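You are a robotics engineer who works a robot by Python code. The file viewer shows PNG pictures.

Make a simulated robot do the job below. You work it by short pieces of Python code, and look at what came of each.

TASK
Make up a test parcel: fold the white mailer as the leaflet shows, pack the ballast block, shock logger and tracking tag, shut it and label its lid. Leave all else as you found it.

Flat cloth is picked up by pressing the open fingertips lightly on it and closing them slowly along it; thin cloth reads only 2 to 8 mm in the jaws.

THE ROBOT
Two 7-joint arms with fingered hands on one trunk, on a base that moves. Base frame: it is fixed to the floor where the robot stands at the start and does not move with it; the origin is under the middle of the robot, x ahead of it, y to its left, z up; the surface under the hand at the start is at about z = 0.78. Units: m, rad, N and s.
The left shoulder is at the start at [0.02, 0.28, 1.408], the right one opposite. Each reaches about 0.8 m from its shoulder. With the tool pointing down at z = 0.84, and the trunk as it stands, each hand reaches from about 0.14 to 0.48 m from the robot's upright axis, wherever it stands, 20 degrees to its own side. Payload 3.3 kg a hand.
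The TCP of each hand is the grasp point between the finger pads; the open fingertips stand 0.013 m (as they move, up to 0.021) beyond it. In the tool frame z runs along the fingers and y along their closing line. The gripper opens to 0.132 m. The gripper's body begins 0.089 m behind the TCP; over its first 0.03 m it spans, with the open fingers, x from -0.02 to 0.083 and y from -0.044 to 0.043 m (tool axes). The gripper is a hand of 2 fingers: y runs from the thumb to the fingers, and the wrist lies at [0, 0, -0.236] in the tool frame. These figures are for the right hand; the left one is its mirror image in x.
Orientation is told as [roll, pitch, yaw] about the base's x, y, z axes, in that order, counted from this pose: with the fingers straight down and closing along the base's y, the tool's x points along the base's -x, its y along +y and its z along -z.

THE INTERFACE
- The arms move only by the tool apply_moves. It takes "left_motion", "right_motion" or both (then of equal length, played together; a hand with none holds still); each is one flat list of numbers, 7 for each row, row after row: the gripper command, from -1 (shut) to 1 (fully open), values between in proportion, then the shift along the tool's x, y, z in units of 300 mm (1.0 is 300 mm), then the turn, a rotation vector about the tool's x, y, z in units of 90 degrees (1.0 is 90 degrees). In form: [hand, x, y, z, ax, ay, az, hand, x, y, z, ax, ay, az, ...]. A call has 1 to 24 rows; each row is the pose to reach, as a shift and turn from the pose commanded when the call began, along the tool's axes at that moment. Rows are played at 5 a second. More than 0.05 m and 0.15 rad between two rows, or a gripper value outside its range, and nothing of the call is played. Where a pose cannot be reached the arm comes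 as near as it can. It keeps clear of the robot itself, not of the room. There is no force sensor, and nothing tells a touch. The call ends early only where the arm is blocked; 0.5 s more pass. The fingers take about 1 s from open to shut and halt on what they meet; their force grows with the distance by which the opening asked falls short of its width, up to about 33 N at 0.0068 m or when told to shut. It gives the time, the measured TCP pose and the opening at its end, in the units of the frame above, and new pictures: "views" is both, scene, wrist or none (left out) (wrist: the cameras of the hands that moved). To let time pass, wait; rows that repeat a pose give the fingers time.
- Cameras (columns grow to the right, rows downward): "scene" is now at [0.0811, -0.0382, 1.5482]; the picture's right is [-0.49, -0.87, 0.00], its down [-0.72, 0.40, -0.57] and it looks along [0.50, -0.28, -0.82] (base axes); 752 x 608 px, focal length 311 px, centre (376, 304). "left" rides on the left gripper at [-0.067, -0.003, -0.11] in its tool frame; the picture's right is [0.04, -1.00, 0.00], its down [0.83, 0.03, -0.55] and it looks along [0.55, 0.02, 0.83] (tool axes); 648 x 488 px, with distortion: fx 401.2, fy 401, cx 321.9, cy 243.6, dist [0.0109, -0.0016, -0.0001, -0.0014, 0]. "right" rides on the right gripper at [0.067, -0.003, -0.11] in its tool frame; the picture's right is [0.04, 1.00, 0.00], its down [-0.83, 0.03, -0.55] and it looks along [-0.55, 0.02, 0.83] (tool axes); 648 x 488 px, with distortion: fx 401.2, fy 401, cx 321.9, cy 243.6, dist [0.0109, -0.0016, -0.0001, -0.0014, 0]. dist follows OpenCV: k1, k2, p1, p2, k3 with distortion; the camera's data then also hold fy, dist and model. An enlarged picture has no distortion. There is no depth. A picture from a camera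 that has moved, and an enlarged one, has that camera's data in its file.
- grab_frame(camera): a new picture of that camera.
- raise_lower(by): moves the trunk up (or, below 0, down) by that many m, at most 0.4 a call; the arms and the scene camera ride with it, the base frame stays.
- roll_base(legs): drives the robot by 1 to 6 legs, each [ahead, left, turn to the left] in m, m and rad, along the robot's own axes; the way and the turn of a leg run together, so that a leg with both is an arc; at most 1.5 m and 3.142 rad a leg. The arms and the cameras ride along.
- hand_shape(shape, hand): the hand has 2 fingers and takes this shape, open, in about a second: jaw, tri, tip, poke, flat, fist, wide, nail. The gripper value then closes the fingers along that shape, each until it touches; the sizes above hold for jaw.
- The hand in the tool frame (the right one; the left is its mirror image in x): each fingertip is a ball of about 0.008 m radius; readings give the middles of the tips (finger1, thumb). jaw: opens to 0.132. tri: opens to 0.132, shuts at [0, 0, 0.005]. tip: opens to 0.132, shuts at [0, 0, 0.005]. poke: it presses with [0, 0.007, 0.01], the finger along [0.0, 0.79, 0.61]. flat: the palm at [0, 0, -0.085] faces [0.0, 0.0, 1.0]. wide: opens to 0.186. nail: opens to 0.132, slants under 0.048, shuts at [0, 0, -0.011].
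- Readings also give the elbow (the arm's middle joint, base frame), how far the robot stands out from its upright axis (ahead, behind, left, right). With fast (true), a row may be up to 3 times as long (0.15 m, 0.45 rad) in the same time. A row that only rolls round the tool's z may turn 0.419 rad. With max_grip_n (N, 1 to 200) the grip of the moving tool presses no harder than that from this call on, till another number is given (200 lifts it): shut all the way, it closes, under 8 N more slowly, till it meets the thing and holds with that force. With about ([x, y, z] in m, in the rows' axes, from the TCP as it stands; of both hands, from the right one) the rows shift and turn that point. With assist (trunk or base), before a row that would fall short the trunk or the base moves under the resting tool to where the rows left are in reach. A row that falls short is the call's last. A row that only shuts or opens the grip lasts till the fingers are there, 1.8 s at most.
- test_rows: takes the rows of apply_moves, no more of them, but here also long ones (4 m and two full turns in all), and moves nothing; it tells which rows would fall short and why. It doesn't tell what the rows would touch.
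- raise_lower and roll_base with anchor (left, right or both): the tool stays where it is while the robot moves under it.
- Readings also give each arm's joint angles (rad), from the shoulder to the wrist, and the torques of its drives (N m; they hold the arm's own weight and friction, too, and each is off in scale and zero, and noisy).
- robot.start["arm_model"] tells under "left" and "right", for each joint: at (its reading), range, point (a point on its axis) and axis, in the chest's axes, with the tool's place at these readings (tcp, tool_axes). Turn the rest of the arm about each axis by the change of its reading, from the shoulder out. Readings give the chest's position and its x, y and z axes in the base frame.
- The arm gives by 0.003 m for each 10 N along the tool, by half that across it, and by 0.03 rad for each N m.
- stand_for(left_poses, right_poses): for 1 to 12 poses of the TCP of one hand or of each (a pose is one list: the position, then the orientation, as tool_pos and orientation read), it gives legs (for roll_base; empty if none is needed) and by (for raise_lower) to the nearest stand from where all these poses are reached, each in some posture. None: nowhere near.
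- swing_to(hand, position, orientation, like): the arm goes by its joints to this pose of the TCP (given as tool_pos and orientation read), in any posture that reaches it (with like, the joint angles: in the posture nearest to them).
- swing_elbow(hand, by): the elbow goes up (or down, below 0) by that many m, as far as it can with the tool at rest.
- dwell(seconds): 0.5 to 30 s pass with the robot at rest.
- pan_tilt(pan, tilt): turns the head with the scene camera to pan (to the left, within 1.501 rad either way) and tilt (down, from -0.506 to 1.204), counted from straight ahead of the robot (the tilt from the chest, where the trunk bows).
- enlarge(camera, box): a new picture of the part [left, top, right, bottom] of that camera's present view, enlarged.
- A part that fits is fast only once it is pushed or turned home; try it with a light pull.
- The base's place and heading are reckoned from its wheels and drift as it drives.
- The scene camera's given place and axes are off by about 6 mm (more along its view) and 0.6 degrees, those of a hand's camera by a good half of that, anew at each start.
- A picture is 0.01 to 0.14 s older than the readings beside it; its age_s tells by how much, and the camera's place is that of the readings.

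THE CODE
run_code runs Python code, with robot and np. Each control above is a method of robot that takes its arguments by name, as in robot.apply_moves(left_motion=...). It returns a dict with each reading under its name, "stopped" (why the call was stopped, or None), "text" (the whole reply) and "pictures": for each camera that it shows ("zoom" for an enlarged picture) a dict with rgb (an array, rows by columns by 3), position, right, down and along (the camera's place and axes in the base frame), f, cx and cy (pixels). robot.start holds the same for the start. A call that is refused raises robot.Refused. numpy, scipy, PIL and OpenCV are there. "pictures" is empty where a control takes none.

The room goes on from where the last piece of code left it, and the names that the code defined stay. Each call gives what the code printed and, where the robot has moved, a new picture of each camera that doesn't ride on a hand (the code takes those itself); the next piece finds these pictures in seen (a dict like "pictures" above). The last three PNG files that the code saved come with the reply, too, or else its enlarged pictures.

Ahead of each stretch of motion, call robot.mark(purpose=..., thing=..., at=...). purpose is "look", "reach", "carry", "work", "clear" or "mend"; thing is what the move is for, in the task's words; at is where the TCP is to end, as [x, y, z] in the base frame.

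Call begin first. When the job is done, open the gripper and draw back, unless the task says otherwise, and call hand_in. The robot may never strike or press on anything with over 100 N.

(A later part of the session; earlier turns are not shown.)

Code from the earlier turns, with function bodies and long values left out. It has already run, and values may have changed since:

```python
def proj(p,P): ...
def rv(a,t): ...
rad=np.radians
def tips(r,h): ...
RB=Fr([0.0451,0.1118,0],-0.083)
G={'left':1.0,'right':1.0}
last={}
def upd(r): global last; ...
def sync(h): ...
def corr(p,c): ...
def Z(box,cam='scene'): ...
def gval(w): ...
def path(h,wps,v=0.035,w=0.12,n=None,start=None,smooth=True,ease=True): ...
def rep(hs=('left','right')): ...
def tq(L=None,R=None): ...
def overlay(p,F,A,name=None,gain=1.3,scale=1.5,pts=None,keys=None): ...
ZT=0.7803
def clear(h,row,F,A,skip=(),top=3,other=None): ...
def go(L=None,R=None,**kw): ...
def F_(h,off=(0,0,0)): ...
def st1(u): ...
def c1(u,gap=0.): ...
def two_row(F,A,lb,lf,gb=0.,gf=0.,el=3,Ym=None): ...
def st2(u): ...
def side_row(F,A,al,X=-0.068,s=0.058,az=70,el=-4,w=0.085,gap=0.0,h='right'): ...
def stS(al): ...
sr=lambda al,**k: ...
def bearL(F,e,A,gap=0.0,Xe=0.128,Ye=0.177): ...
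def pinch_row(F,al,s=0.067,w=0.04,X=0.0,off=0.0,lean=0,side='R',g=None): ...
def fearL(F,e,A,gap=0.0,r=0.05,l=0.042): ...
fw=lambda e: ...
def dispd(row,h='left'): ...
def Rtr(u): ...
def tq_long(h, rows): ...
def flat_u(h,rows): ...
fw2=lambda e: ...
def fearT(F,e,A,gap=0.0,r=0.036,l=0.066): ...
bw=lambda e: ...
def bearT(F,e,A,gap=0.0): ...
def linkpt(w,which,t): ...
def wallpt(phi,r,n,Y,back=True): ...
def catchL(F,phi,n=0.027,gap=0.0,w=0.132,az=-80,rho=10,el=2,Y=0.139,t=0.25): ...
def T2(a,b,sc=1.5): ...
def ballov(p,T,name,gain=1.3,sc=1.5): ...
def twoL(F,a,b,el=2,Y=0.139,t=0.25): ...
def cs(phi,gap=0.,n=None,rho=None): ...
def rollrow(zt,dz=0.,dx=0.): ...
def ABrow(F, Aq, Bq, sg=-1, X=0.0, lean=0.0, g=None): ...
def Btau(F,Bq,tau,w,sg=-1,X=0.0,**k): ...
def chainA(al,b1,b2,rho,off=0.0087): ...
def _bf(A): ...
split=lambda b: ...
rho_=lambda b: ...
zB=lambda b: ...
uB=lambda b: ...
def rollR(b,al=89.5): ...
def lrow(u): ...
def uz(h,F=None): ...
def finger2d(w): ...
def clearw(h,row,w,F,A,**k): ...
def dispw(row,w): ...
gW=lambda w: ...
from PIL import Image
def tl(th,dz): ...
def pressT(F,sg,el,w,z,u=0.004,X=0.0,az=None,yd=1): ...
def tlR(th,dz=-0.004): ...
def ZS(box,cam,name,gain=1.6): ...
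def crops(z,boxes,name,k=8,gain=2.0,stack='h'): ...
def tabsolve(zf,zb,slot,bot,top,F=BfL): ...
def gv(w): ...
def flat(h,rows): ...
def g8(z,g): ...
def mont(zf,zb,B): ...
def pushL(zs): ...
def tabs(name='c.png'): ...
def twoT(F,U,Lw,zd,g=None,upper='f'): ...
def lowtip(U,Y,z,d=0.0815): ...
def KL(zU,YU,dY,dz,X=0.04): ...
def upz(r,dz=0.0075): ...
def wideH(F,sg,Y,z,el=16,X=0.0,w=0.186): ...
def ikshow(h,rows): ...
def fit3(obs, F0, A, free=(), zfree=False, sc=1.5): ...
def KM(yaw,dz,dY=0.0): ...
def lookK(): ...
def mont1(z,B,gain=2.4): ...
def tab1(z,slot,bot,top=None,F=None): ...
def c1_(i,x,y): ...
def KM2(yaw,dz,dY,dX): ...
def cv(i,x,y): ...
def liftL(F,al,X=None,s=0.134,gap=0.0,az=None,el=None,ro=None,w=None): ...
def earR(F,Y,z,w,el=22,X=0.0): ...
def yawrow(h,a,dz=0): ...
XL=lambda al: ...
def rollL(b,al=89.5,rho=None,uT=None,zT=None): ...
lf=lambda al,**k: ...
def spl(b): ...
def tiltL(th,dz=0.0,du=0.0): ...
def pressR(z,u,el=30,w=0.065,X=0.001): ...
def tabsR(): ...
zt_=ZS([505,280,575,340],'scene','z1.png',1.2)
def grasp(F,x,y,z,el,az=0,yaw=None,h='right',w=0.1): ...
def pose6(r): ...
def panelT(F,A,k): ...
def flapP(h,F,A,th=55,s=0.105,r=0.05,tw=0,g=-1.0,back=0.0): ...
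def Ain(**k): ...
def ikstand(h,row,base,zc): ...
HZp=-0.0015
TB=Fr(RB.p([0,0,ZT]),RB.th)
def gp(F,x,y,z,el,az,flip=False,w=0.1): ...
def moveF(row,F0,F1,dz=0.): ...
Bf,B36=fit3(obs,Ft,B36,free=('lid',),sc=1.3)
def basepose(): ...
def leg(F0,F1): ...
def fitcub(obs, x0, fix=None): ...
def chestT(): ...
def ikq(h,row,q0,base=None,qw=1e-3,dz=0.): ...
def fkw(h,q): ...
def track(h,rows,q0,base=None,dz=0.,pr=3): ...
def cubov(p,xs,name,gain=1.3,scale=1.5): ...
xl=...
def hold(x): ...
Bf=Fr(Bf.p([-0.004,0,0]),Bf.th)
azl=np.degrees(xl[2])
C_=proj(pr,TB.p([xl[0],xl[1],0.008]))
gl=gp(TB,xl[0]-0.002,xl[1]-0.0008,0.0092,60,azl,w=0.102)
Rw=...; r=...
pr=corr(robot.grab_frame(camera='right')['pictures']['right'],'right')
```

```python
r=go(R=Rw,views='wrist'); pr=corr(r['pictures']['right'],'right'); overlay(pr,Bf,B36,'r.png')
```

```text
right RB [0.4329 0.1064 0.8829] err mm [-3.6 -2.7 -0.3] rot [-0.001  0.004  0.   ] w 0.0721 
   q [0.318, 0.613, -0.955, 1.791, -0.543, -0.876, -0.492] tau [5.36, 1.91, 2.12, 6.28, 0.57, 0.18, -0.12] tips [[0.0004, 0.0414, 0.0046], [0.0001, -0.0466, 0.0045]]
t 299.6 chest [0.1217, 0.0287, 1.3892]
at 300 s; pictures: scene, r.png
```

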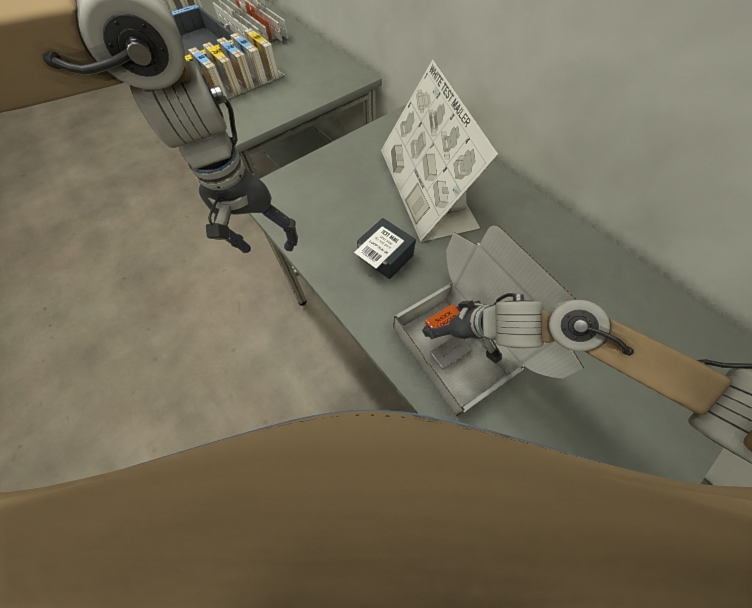

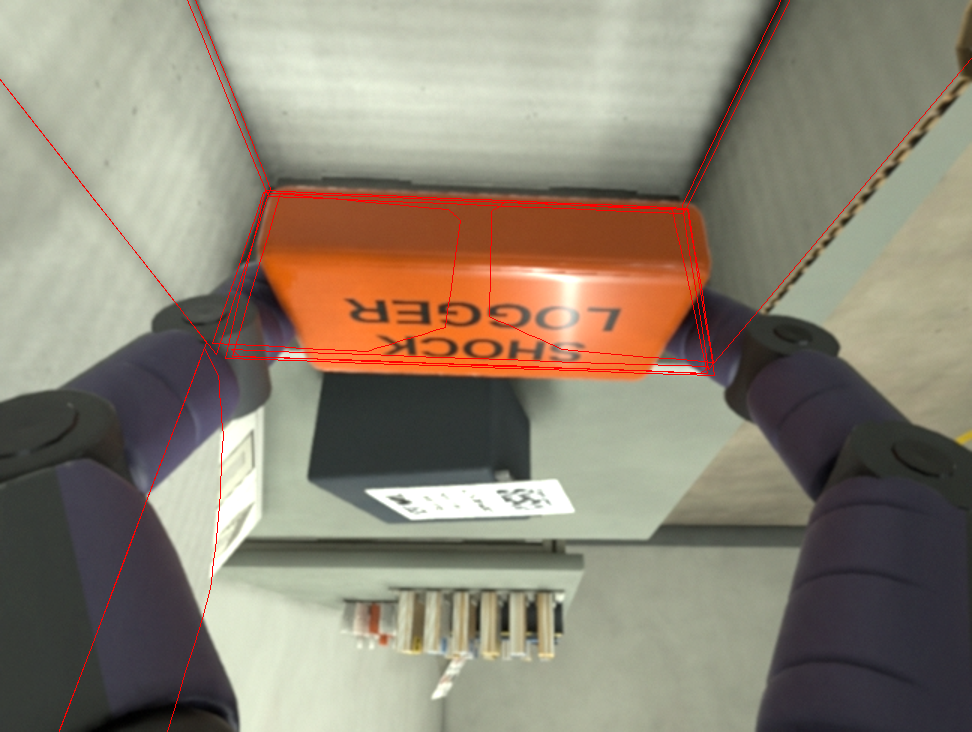

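```python
cx=0.003
pl_=hold(gp(Bf,cx,0.071,0.0092,60,90))
Rw=path('right',[hold(gp(Bf,cx,0.069,0.055,60,90)),hold(gp(Bf,cx,0.071,0.019,60,90))],v=0.022,ease=False)+[hold(gp(Bf,cx,0.071,0.012,60,90)),pl_]
Rw+=[(pl_[0],pl_[1],gval(0.083)),(pl_[0],pl_[1],gval(0.094))]
r=go(R=Rw,views='wrist'); pr=corr(r['pictures']['right'],'right'); overlay(pr,Bf,B36,'r.png'); print(F_('right'),Bf.inv(tips(last,'right')))
xt=fitcub([(zt_,(1,1,1),(348,98)),(zt_,(1,-1,1),(563,220)),(zt_,(-1,-1,1),(425,455)),(zt_,(-1,1,1),(215,325))],[0.37,-0.353,-0.6,0.06,0.045,0.013],fix=[1e-4,1e-4,1e-5,1e-4,1e-4,1])
cubov(zt_,[xt],'a.png',scale=1)
```

```text
right RB [0.4376 0.1228 0.7968] err mm [-3.7 -1.8 -0.6] rot [-0.001  0.004 -0.001] w 0.0905 
   q [0.335, 0.468, -1.082, 1.368, -0.258, -0.63, -0.73] tau [4.99, 2.04, 1.77, 3.35, 0.32, -0.17, -0.1] tips [[-0.0004, 0.0475, 0.0065], [0.0005, -0.0441, 0.0046]]
t 302.9 chest [0.1213, 0.0296, 1.3898]
[-1.9 -1.4 -0.1] [[-0.048   0.0699  0.0077]
 [ 0.0436  0.0681  0.0085]]
[ 0.3688 -0.3504 -0.6641  0.066   0.046   0.013 ] yaw -38.0 res mm [ 0.5  0.3 -0.3 -0.2  0.5 -0.2 -0.7  0.1]
at 303 s; pictures: scene, r.png, a.png
```

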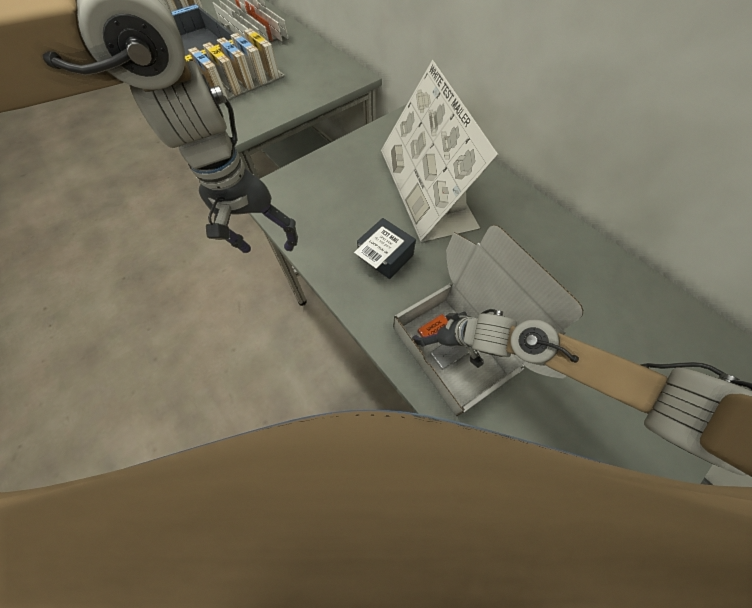

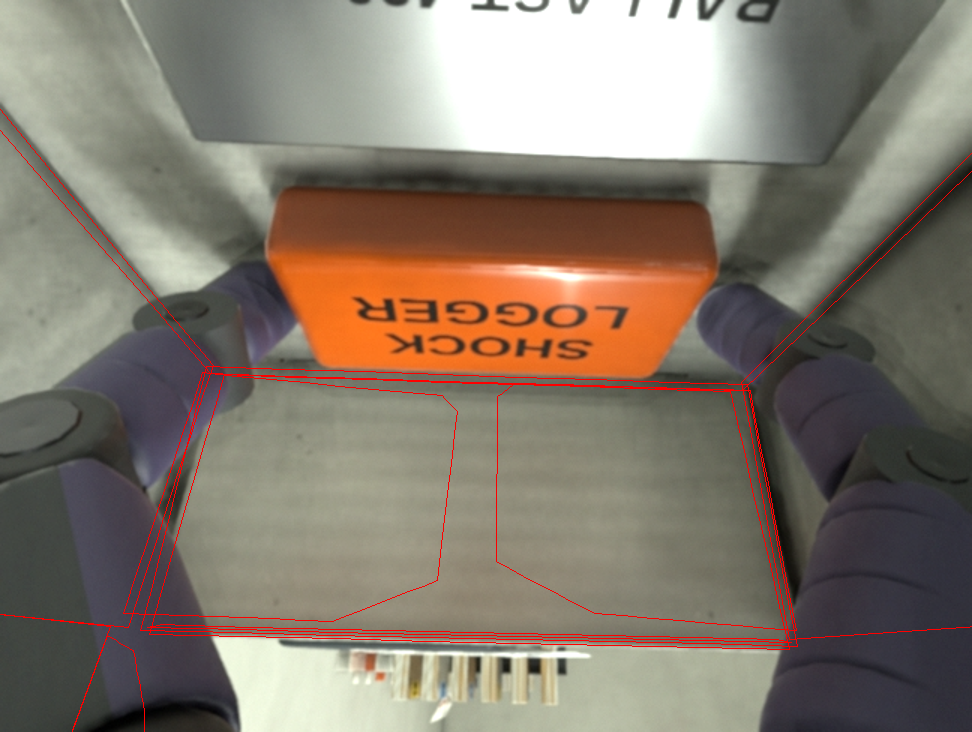

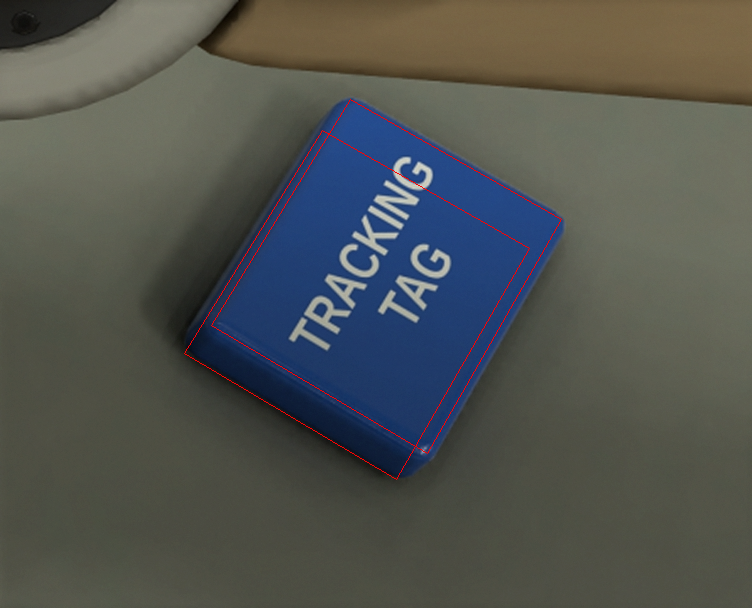

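```python
xt[0]+=0.002; xt[1]+=0.006; xt[2]+=rad(1.0); azt=np.degrees(xt[2])+90
pret=gp(TB,xt[0],xt[1]+0.005,0.06,88,azt,w=0.09)
Rw=[gp(Bf,cx,0.071,0.014,60,90,w=0.098)]
Rw+=path('right',[gp(Bf,cx,0.06,0.10,62,90,w=0.098),gp(Bf,-0.01,-0.04,0.118,70,88,w=0.095),gp(Bf,-0.02,-0.2,0.112,82,75,w=0.09),pret],v=0.036,start=Rw[0])
print(len(Rw),tq(R=Rw)); print([clear('right',x,Bf,B36,top=1) for x in Rw]); _=track('right',Rw,last['right_joint angles'],pr=0)
robot.mark(purpose='reach',thing='tracking tag',at=[float(v) for v in TB.p([xt[0],xt[1],0.012])])
r=go(R=Rw,views='both'); pr=corr(r['pictures']['right'],'right'); cubov(pr,[xt],'r.png')
```

```text
18 every row is in reach
['ftip-base 6', 'thub1-lid 10', 'thub1-lid 14', 'thub1-lid 18', 'thub1-lid 23', 'thub1-lid 28', 'thub1-lid 33', 'thub1-lid 36', 'ttip-spR 32', 'ftip-spR 34', 'ftip-spR 50', 'thub2-dustR 72', 'ttip-table 93', 'ttip-table 84', 'ttip-table 75', 'ttip-table 65', 'ttip-table 56', 'ftip-table 52']
max err 0.0002 min margin 0.19 j4 max step 0.45
right RB [ 0.3701 -0.3422  0.8449] err mm [-0.5 -2.6 -0.4] rot [0.    0.002 0.005] w 0.0893 
   q [-0.576, 1.278, -1.197, 2.073, 0.339, -0.719, -0.368] tau [-1.24, 5.03, -1.02, 4.28, -0.07, -0.07, -0.04] tips [[-0.0005, 0.0529, 0.0048], [0.0001, -0.054, 0.0056]]
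t 307.3 chest [0.1212, 0.0256, 1.3894]
at 307 s; pictures: scene, r.png
```

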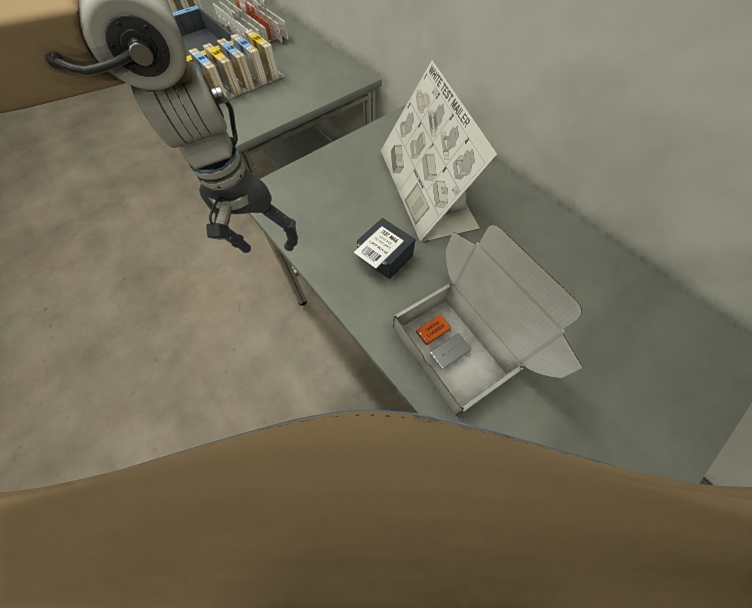

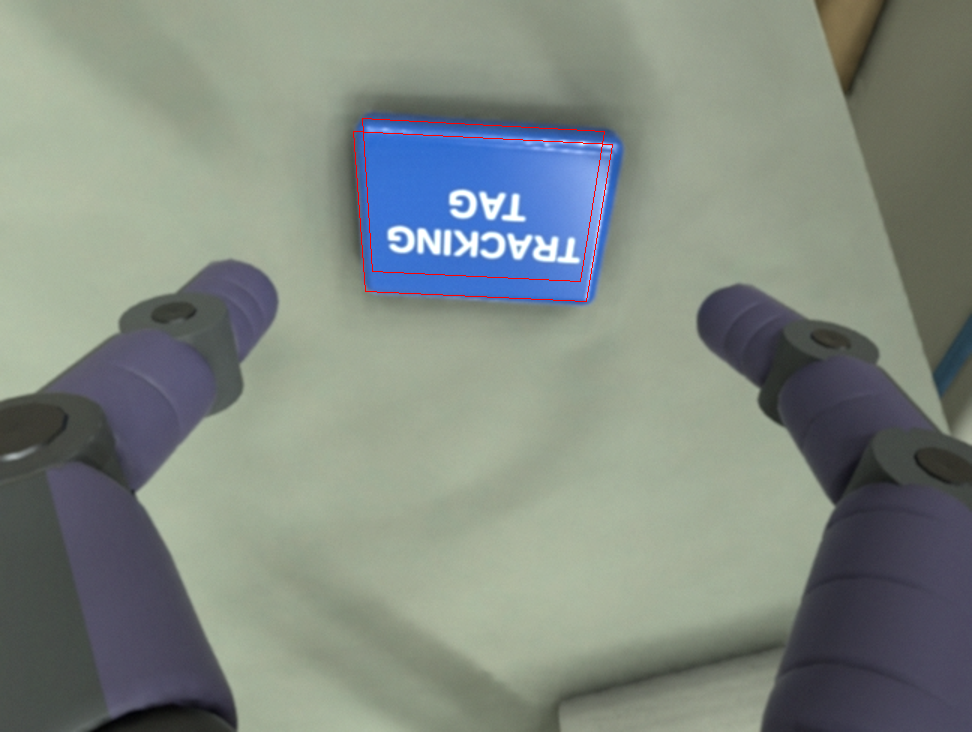

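```python
gt=gp(TB,xt[0]-0.0005,xt[1]+0.003,0.0092,88,azt,w=0.086)
Rw=path('right',[gt],v=0.016)+[(gt[0],gt[1],gval(0.072)),(gt[0],gt[1],gval(0.06)),(gt[0],gt[1],gval(0.05))]
r=go(R=Rw,max_grip_n=15); print(RB.inv(tips(last,'right'))-[0,0,ZT])
if 0.055<last['right_width']<0.073:
    gh=G['right']; robot.mark(purpose='carry',thing='tracking tag',at=[float(v) for v in Bf.p([0,-0.068,0.012])])
    Rw=path('right',[hold(gp(TB,xt[0],xt[1]+0.01,0.05,88,azt)),hold(gp(Bf,-0.012,-0.22,0.115,88,78)),hold(gp(Bf,0.002,-0.08,0.112,88,90)),hold(gp(Bf,0.002,-0.067,0.075,88,90))],v=0.034)
    print([clear('right',(x[0],x[1],gval(0.068)),Bf,B36,top=1) for x in Rw])
    r=go(R=Rw,views='wrist')
pr=corr(robot.grab_frame(camera='right')['pictures']['right'],'right'); overlay(pr,Bf,B36,'r.png')
```

```text
right RB [ 0.3678 -0.3431  0.7943] err mm [-2.3 -1.5 -0.2] rot [-0.001  0.001  0.008] w 0.0634 
   q [-0.482, 1.143, -1.222, 1.855, 0.248, -0.644, -0.326] tau [-1.84, 5.04, -0.91, 3.82, 0.0, 0.0, -0.08] tips [[-0.0014, 0.0389, 0.0051], [0.0002, -0.0417, 0.0042]]
t 310.2 chest [0.1211, 0.0257, 1.3893]
[[ 0.3375 -0.3186  0.009 ]
 [ 0.4013 -0.368   0.0098]]
['ftip-table 18', 'ftip-table 41', 'ftip-table 56', 'ftip-table 68', 'ftip-table 79', 'ftip-table 91', 'thub1-dustR 81', 'thub1-dustR 54', 'thub1-dustR 36', 'thub1-dustR 31', 'thub1-dustR 27', 'thub1-lid 24', 'thub1-lid 21', 'thub1-lid 19']
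right RB [ 0.4231 -0.0121  0.8642] err mm [-1.2 -2.1  0.3] rot [-0.003 -0.007  0.001] w 0.0627 
   q [0.932, 0.6, -1.682, 1.792, -1.155, -0.639, 0.529] tau [6.98, 1.07, 2.54, 3.73, 0.07, -0.08, -0.04] tips [[-0.0001, 0.0381, 0.0046], [-0.0001, -0.0412, 0.0036]]
t 313.5 chest [0.1224, 0.0288, 1.3905]
at 313 s; pictures: scene, r.png
```

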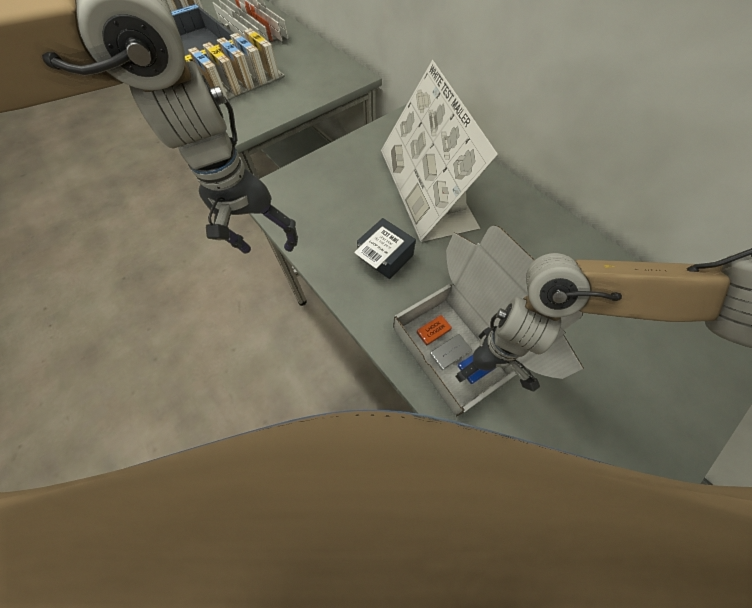

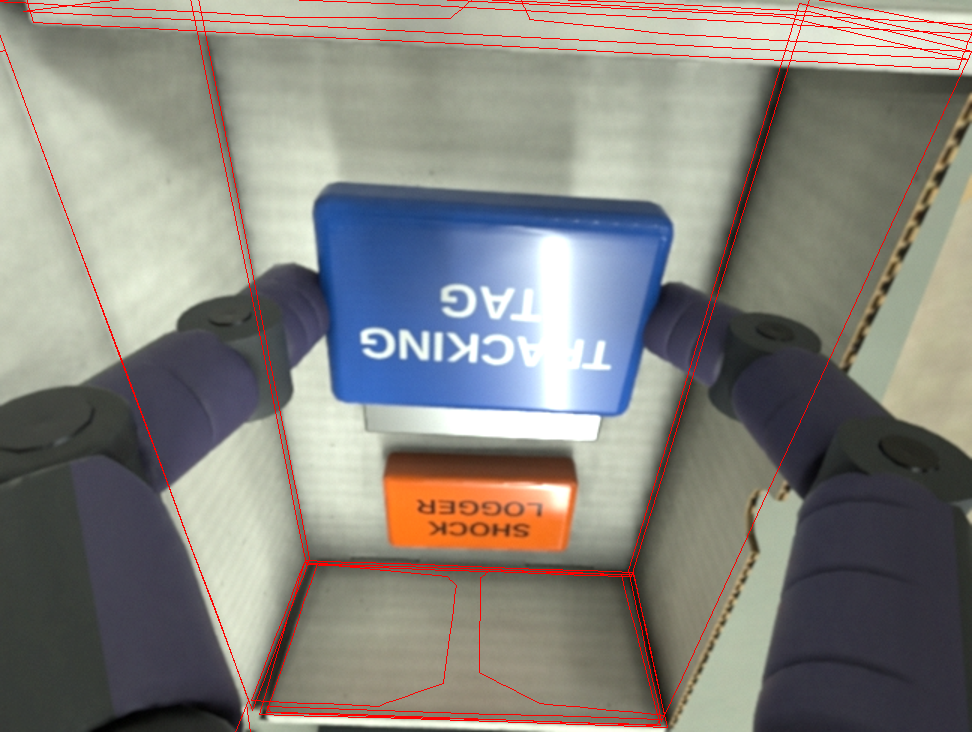

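```python
pl_=hold(gp(Bf,0.002,-0.063,0.0085,88,90))
Rw=path('right',[hold(gp(Bf,0.002,-0.063,0.018,88,90))],v=0.022,ease=False)+[hold(gp(Bf,0.002,-0.063,0.011,88,90)),pl_]
Rw+=[(pl_[0],pl_[1],gval(0.072)),(pl_[0]+[0,0,0.001],pl_[1],gval(0.084))]
r=go(R=Rw,views='wrist'); pr=corr(r['pictures']['right'],'right'); overlay(pr,Bf,B36,'r.png')
def tuckP(F,A,roll,g=-1.0,rt=0.042,Y=-0.092,el=0):
    """right hand from the right side, camera toward the crease at roll 0; roll is counted from the lid's plane"""
    o,Q=panelT(F,A,'tuck'); c=o+Q@[0.314+rt,Y,HZp]
    ol,Ql=panelT(F,A,'lid'); z=F.R[:,1]; x=-Ql[:,0]; R=np.stack([x,np.cross(z,x),z],1)
    R=R@rv([0,1,0],rad(el)); R=rv(z,-rad(roll))@R
    return (c-R@[0,0,0.005],R,g)
pt=tuckP(Bf,B36,0,gval(0.045),Y=-0.135); print(Bf.inv(pt[0]),Bf.R.T@pt[1])
Rw=path('right',[gp(Bf,0.0,-0.065,0.09,86,90,w=0.084),gp(Bf,0.01,-0.11,0.19,55,90,w=0.06),gp(Bf,0.055,-0.15,0.262,18,90,w=0.045),pt],v=0.035)
print(len(Rw),tq(R=Rw)); print([clear('right',x,Bf,B36,top=1) for x in Rw])
arc=[]
for b in(0,15,30,45,60,80,100,118):
    A=Ain(tuck=b); ro=b+np.interp(b,[0,15,50,118],[10,20,0,-18]); x=tuckP(Bf,A,ro); arc.append(x); print(b,clear('right',x,Bf,A,skip=('ftip','ttip','fdist','tdist'),top=2))
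print(tq(R=Rw+arc)); _=track('right',Rw+arc,last['right_joint angles'],pr=4)
```

```text
right RB [ 0.4234 -0.0078  0.7975] err mm [-1.3 -1.8 -0.9] rot [ 0.    -0.006 -0.   ] w 0.0854 
   q [0.82, 0.531, -1.728, 1.518, -0.901, -0.62, 0.267] tau [7.09, 0.56, 2.07, 3.33, -0.02, -0.02, -0.06] tips [[0.0001, 0.0507, 0.0049], [-0.0001, -0.0513, 0.0042]]
t 316.1 chest [0.1223, 0.0289, 1.3905]
[ 0.1073 -0.14    0.2713] [[-0.1007 -0.9949 -0.    ]
 [ 0.     -0.      1.    ]
 [-0.9949  0.1007  0.    ]]
16 every row is in reach
['thub1-lid 13', 'thub1-lid 17', 'thub1-lid 20', 'thub1-lid 21', 'thub1-lid 22', 'thub1-dustR 23', 'thub1-dustR 22', 'tmid-dustR 26', 'thub2-dustR 22', 'thub2-dustR 23', 'ttip-dustR 27', 'ttip-tuck 33', 'ttip-tuck 29', 'ttip-tuck 24', 'ttip-tuck 25', 'ttip-tuck 30']
0 thub2-tuck 9, fhub2-tuck 9
15 thub2-tuck 8, fhub2-tuck 8
30 thub2-tuck 9, fhub2-tuck 9
45 thub2-tuck 9, fhub2-tuck 9
60 thub2-tuck 9, fhub2-tuck 9
80 fhub2-tuck 9, thub2-tuck 9
100 thub2-tuck 8, fhub2-tuck 8
118 fhub2-tuck 8, thub2-tuck 8
every row is in reach
   0 [ 0.85  0.56 -1.71  1.58 -0.95 -0.61  0.31] e 0.0000
   4 [ 0.85  0.98 -1.66  2.25 -0.78 -0.88  0.27] e 0.0000
   8 [ 0.24  1.42 -1.75  2.41  0.69 -0.42 -0.99] e 0.0000
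   12 [ 0.04  1.4  -1.81  2.07  1.17  0.31 -0.86] e 0.0000
   16 [-0.17  1.19 -1.29  1.74  1.13  0.51 -0.7 ] e 0.0000
   20 [-0.19  1.1  -1.34  1.75  1.13  0.5  -1.64] e 0.0000
max err 0.0001 min margin 0.07 j4 max step 0.51
at 316 s; pictures: scene, r.png
```

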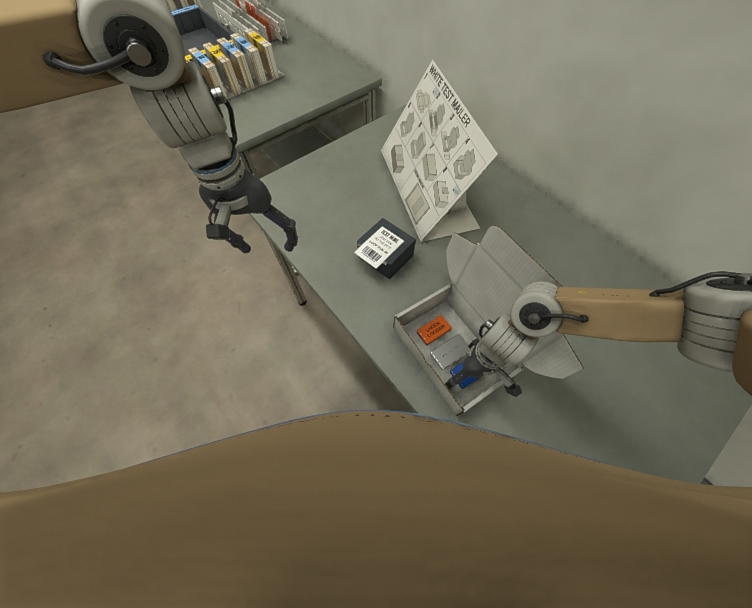

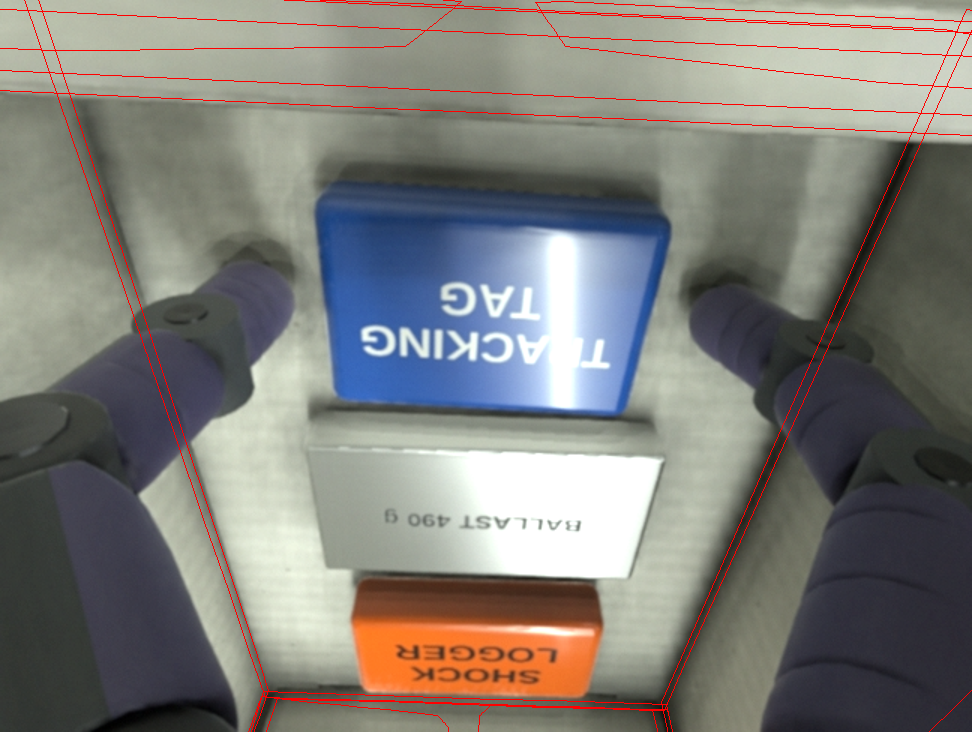

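```python
zs=Z([380,200,620,420]); overlay(zs,Bf,B36,'c.png',scale=1.5)
```

```text
at 316 s; pictures: c.png
```

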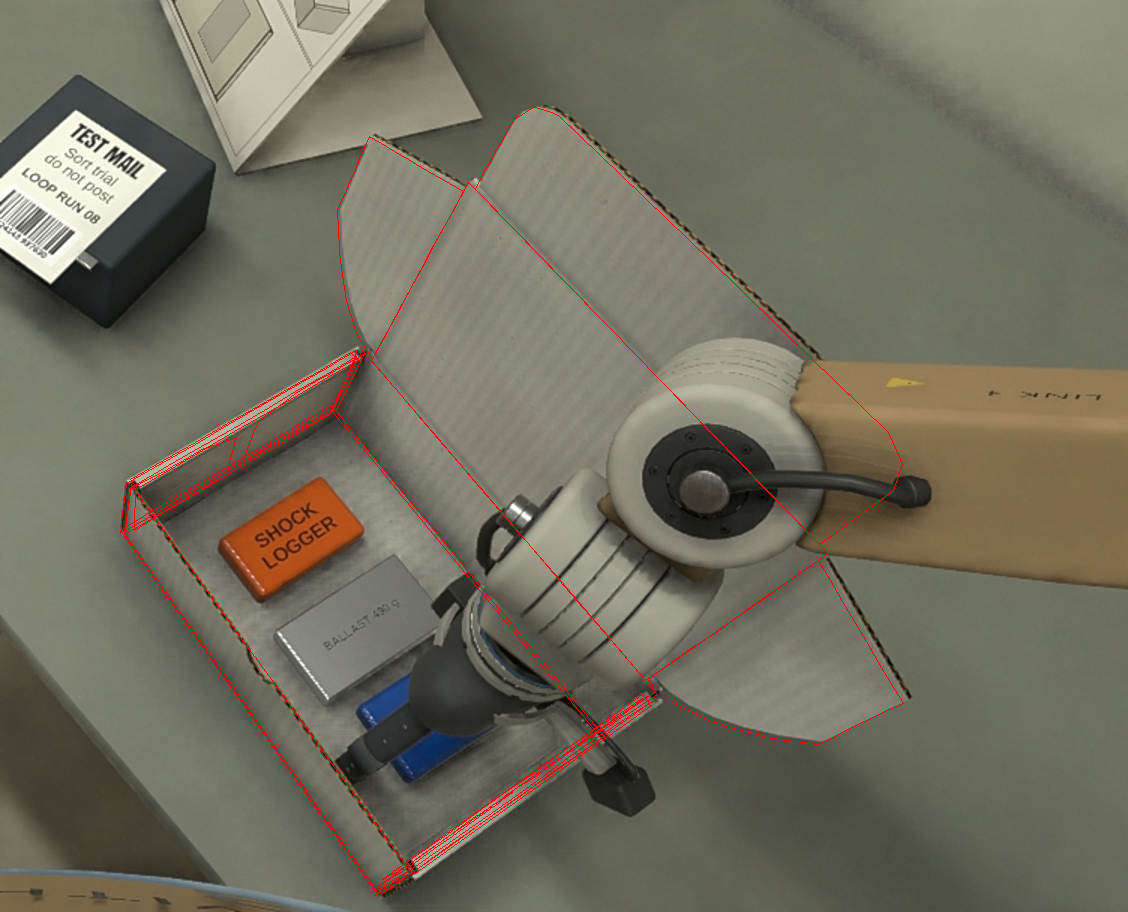

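```python
robot.mark(purpose='reach',thing='tuck flap of the white mailer',at=[float(v) for v in tuckP(Bf,B36,0)[0]])
r=go(R=Rw,max_grip_n=200,views='both'); pr=corr(r['pictures']['right'],'right'); overlay(pr,Bf,B36,'r.png')
zs=Z([380,200,620,420]); overlay(zs,Bf,B36,'c.png',scale=1.5,pts=tips(last,'right')); print(F_('right'))
```

```text
right RB [ 0.5172 -0.0957  1.0547] err mm [-3.  -0.9 -0.5] rot [-0.001 -0.001  0.006] w 0.044 
   q [-0.035, 1.216, -1.662, 1.662, 1.428, 0.522, -0.424] tau [0.2, 7.15, 0.39, 1.91, 1.15, 0.23, -0.06] tips [[0.0002, 0.0294, 0.0047], [-0.0002, -0.0316, 0.0052]]
t 319.8 chest [0.1217, 0.0276, 1.3898]
[0.4 0.1 0.1]
at 320 s; pictures: scene, r.png, c.png
```

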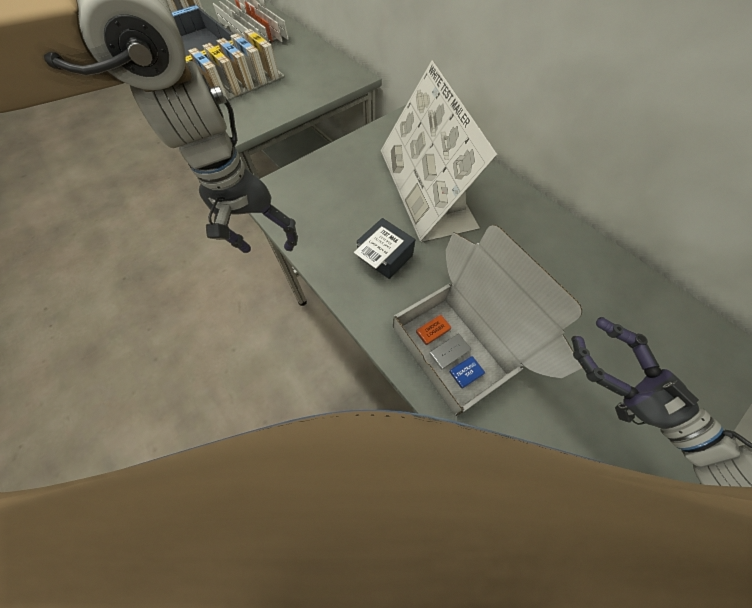

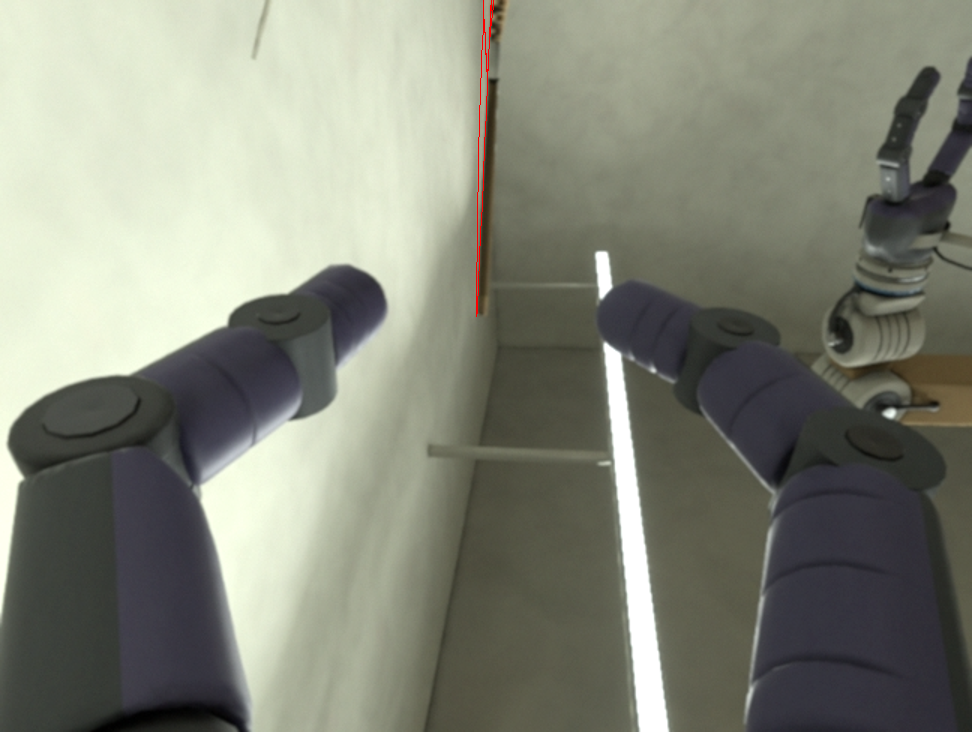

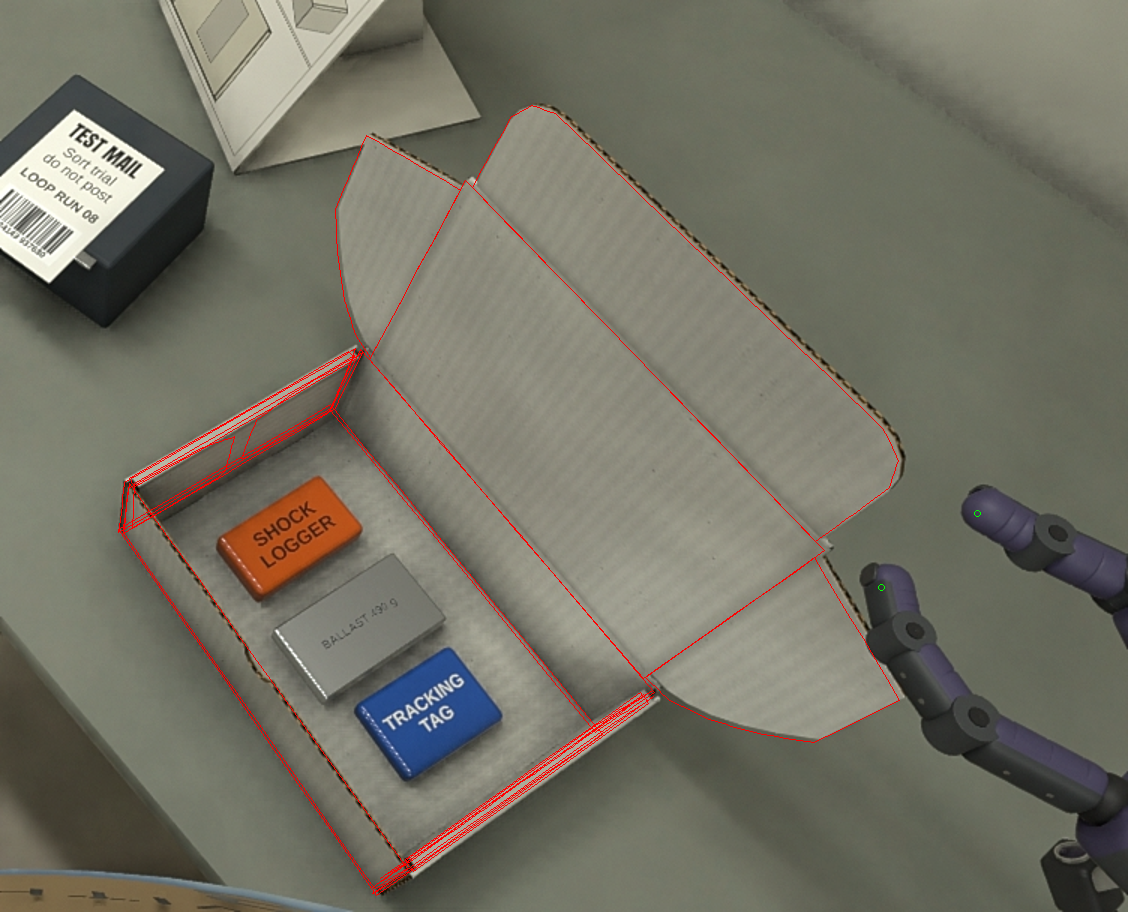

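```python
p0=tuckP(Bf,B36,0,gval(0.012))
Rw=path('right',[tuckP(Bf,B36,0,gval(0.022),Y=-0.1),p0],v=0.015)+[(p0[0],p0[1],-1.0)]
r=go(R=Rw); print(F_('right'))
def tuckarc(bs):
    out=[]
    for b in bs:
        A=Ain(tuck=b); ro=b+np.interp(b,[0,3,15,50,118],[0,8,18,0,-18]); out.append(tuckP(Bf,A,ro))
    return out
if last['right_width']<0.01:
    robot.mark(purpose='work',thing='tuck flap of the white mailer',at=[float(v) for v in tuckarc([118])[0][0]])
    r=go(R=tuckarc([1.5,4,8,12,17,25,34,43,50]),views='both'); print(F_('right'))
zs=Z([380,200,620,420]); overlay(zs,Bf,Ain(tuck=50),'c.png',scale=1.5,pts=tips(last,'right'))
pr=corr(robot.grab_frame(camera='right')['pictures']['right'],'right'); overlay(pr,Bf,Ain(tuck=50),'r.png')
```

```text
right RB [ 0.5236 -0.053   1.0548] err mm [-1.7 -0.9 -0.4] rot [-0.002 -0.004  0.004] w 0.0118 
   q [-0.058, 1.206, -1.47, 1.747, 1.21, 0.482, -0.525] tau [0.91, 6.79, 0.37, 2.72, 0.62, 0.16, -0.08] tips [[-0.0001, 0.0044, 0.0013], [-0.0012, -0.0075, 0.001]]
t 321.6 chest [0.1216, 0.0277, 1.3894]
[ 0.6  1.  -1.5]
at 322 s; pictures: scene, c.png, r.png
```

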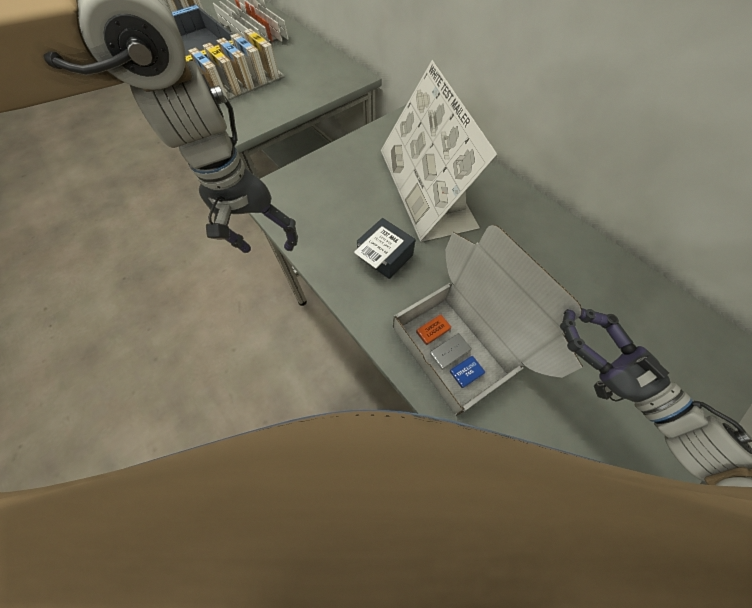

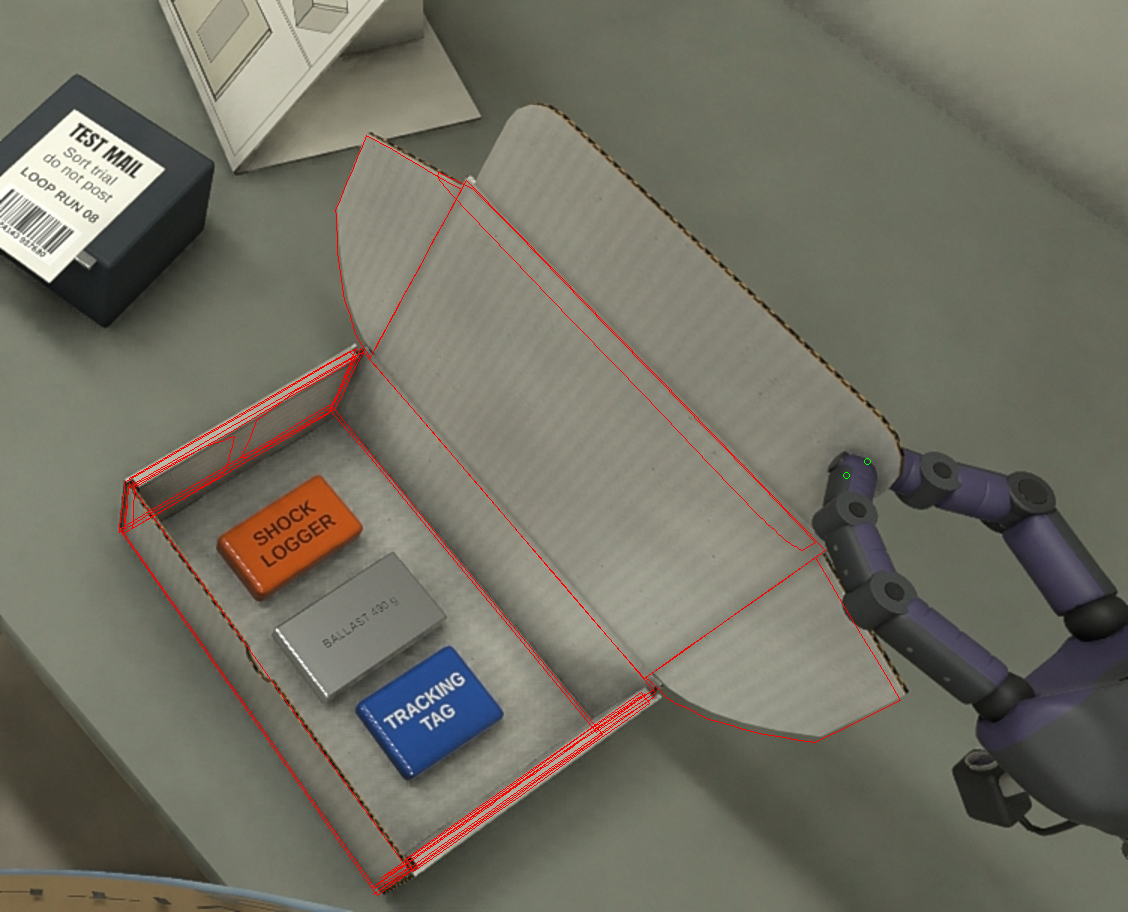

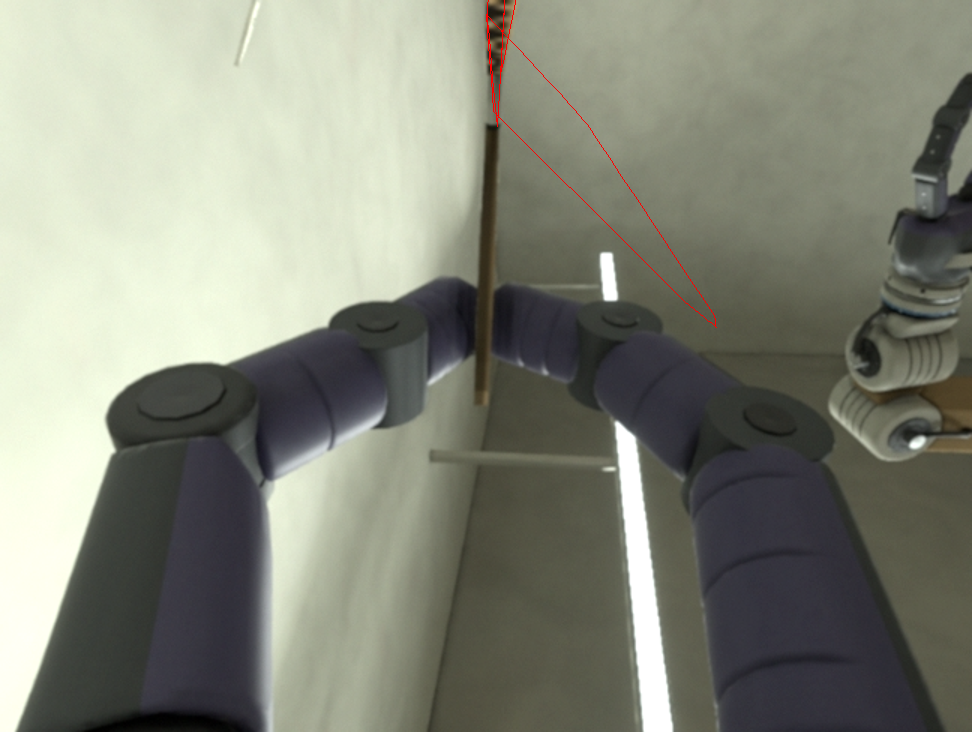

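```python
robot.mark(purpose='work',thing='tuck flap of the white mailer',at=[float(v) for v in tuckarc([118])[0][0]])
r=go(R=tuckarc([1.5,4,8,12,17,25,34,43,50]),views='both'); print(F_('right'))
zs=Z([380,200,620,420]); overlay(zs,Bf,Ain(tuck=50),'c.png',scale=1.5,pts=tips(last,'right'))
pr=corr(r['pictures']['right'],'right'); overlay(pr,Bf,Ain(tuck=50),'r.png')
```

```text
right RB [ 0.49   -0.0497  1.0478] err mm [-2.  -1.6  4.3] rot [ 0.008 -0.006  0.003] w 0.011 
   q [-0.054, 1.14, -1.539, 1.768, 1.239, 0.471, -1.492] tau [-1.05, 5.32, -1.06, -1.21, -1.25, -1.27, -0.13] tips [[0.0, 0.0028, 0.0005], [0.0004, -0.01, 0.0023]]
t 323.9 chest [0.1201, 0.0281, 1.3899]
[  1.5   0.6 -10.5]
at 324 s; pictures: scene, c.png, r.png
```

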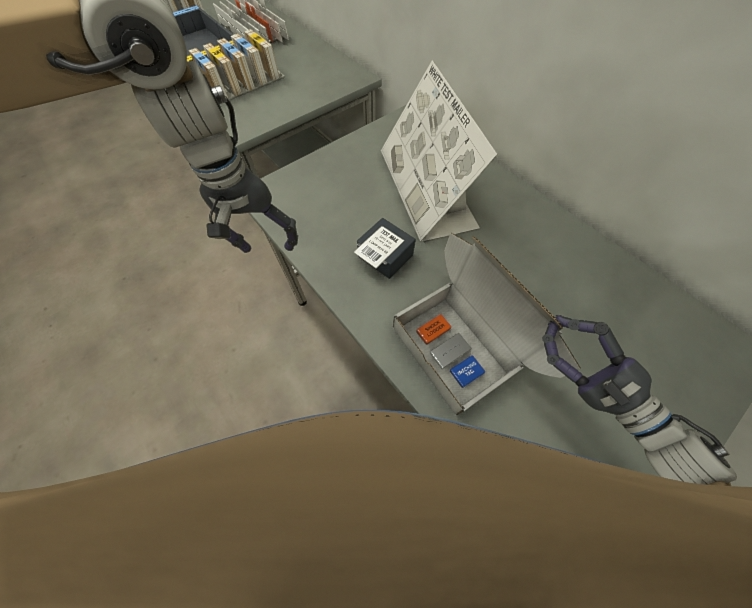

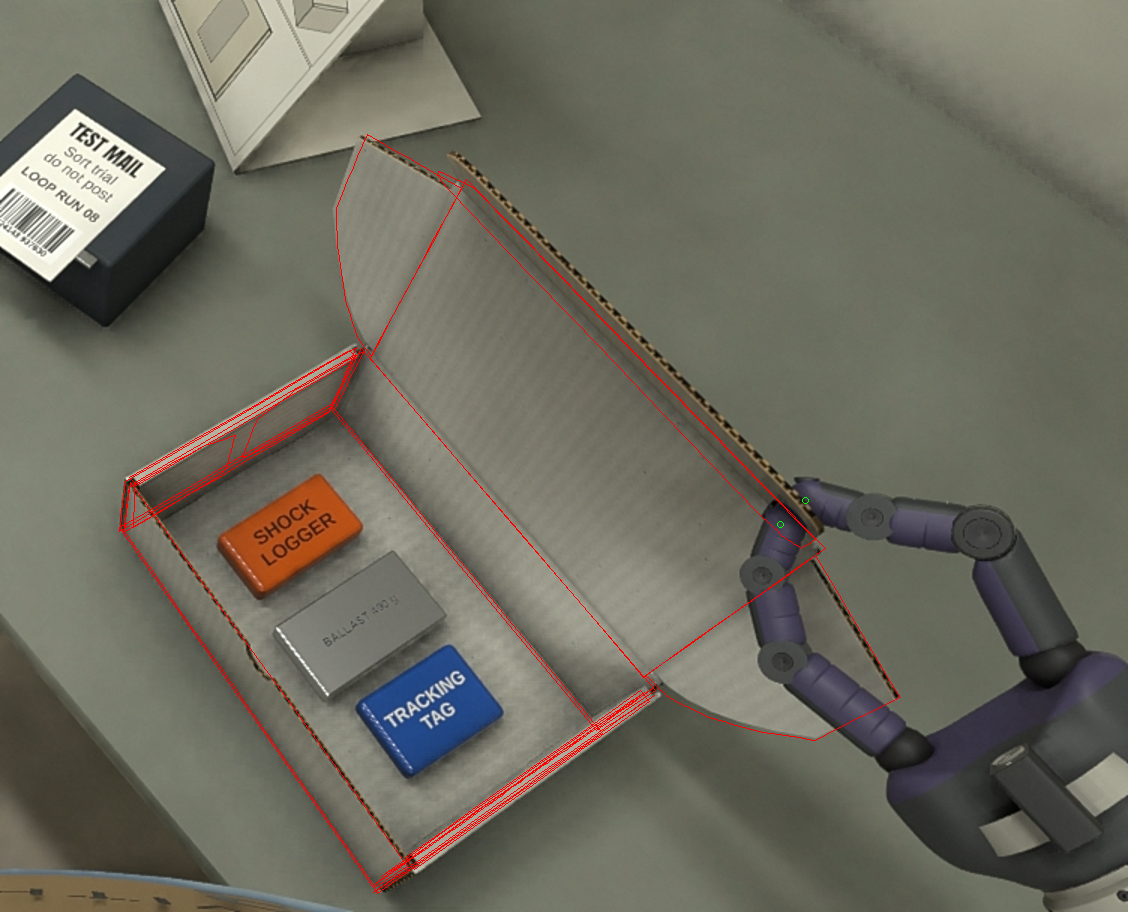

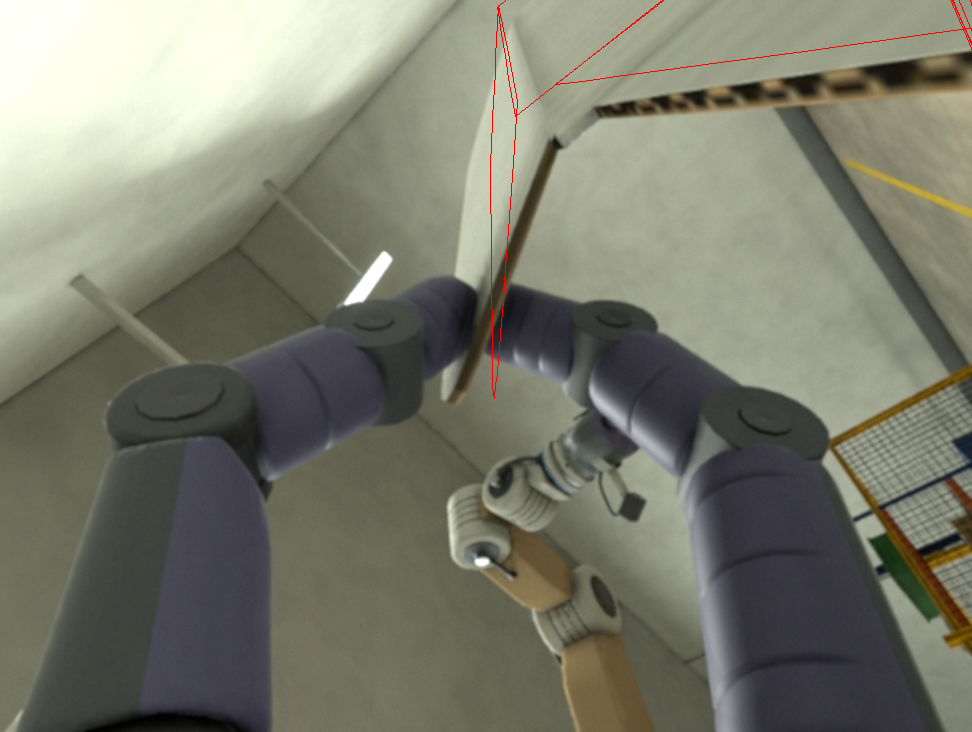

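```python
bs=[57,66,76,86,96,106,114,120]; Rw=tuckarc(bs)
from functools import partial
for b,x in zip(bs[-3:],Rw[-3:]): print(b,clear('right',x,Bf,Ain(tuck=b,lid=0),skip=('ftip','ttip','fdist','tdist','thub2'),top=4))
r=go(R=Rw,views='both'); print(F_('right'))
zs=Z([380,200,620,420]); overlay(zs,Bf,Ain(tuck=120),'c.png',scale=1.5,pts=tips(last,'right'))
pr=corr(r['pictures']['right'],'right'); overlay(pr,Bf,Ain(tuck=120),'r.png')
```

```text
106 fhub2-tuck 8, tmid-tuck 16, fmid-tuck 16, palm-dustR 20
114 fhub2-tuck 9, tmid-tuck 15, fhub1-dustR 16, palm-dustR 16
120 fhub2-tuck 9, fhub1-dustR 11, fprox-dustR 13, palm-dustR 13
right RB [ 0.4809 -0.0482  0.999 ] err mm [-2.2 -1.2  2.8] rot [ 0.006 -0.008  0.003] w 0.011 
   q [-0.08, 0.963, -1.51, 1.499, 1.274, 0.52, -2.309] tau [-0.4, 4.96, -0.12, 0.93, -0.3, -0.41, -0.03] tips [[0.0, 0.0028, 0.0005], [0.0, -0.0097, 0.0022]]
t 325.9 chest [0.1197, 0.0271, 1.3913]
[ 1.6  1.3 -5.6]
at 326 s; pictures: scene, c.png, r.png
```

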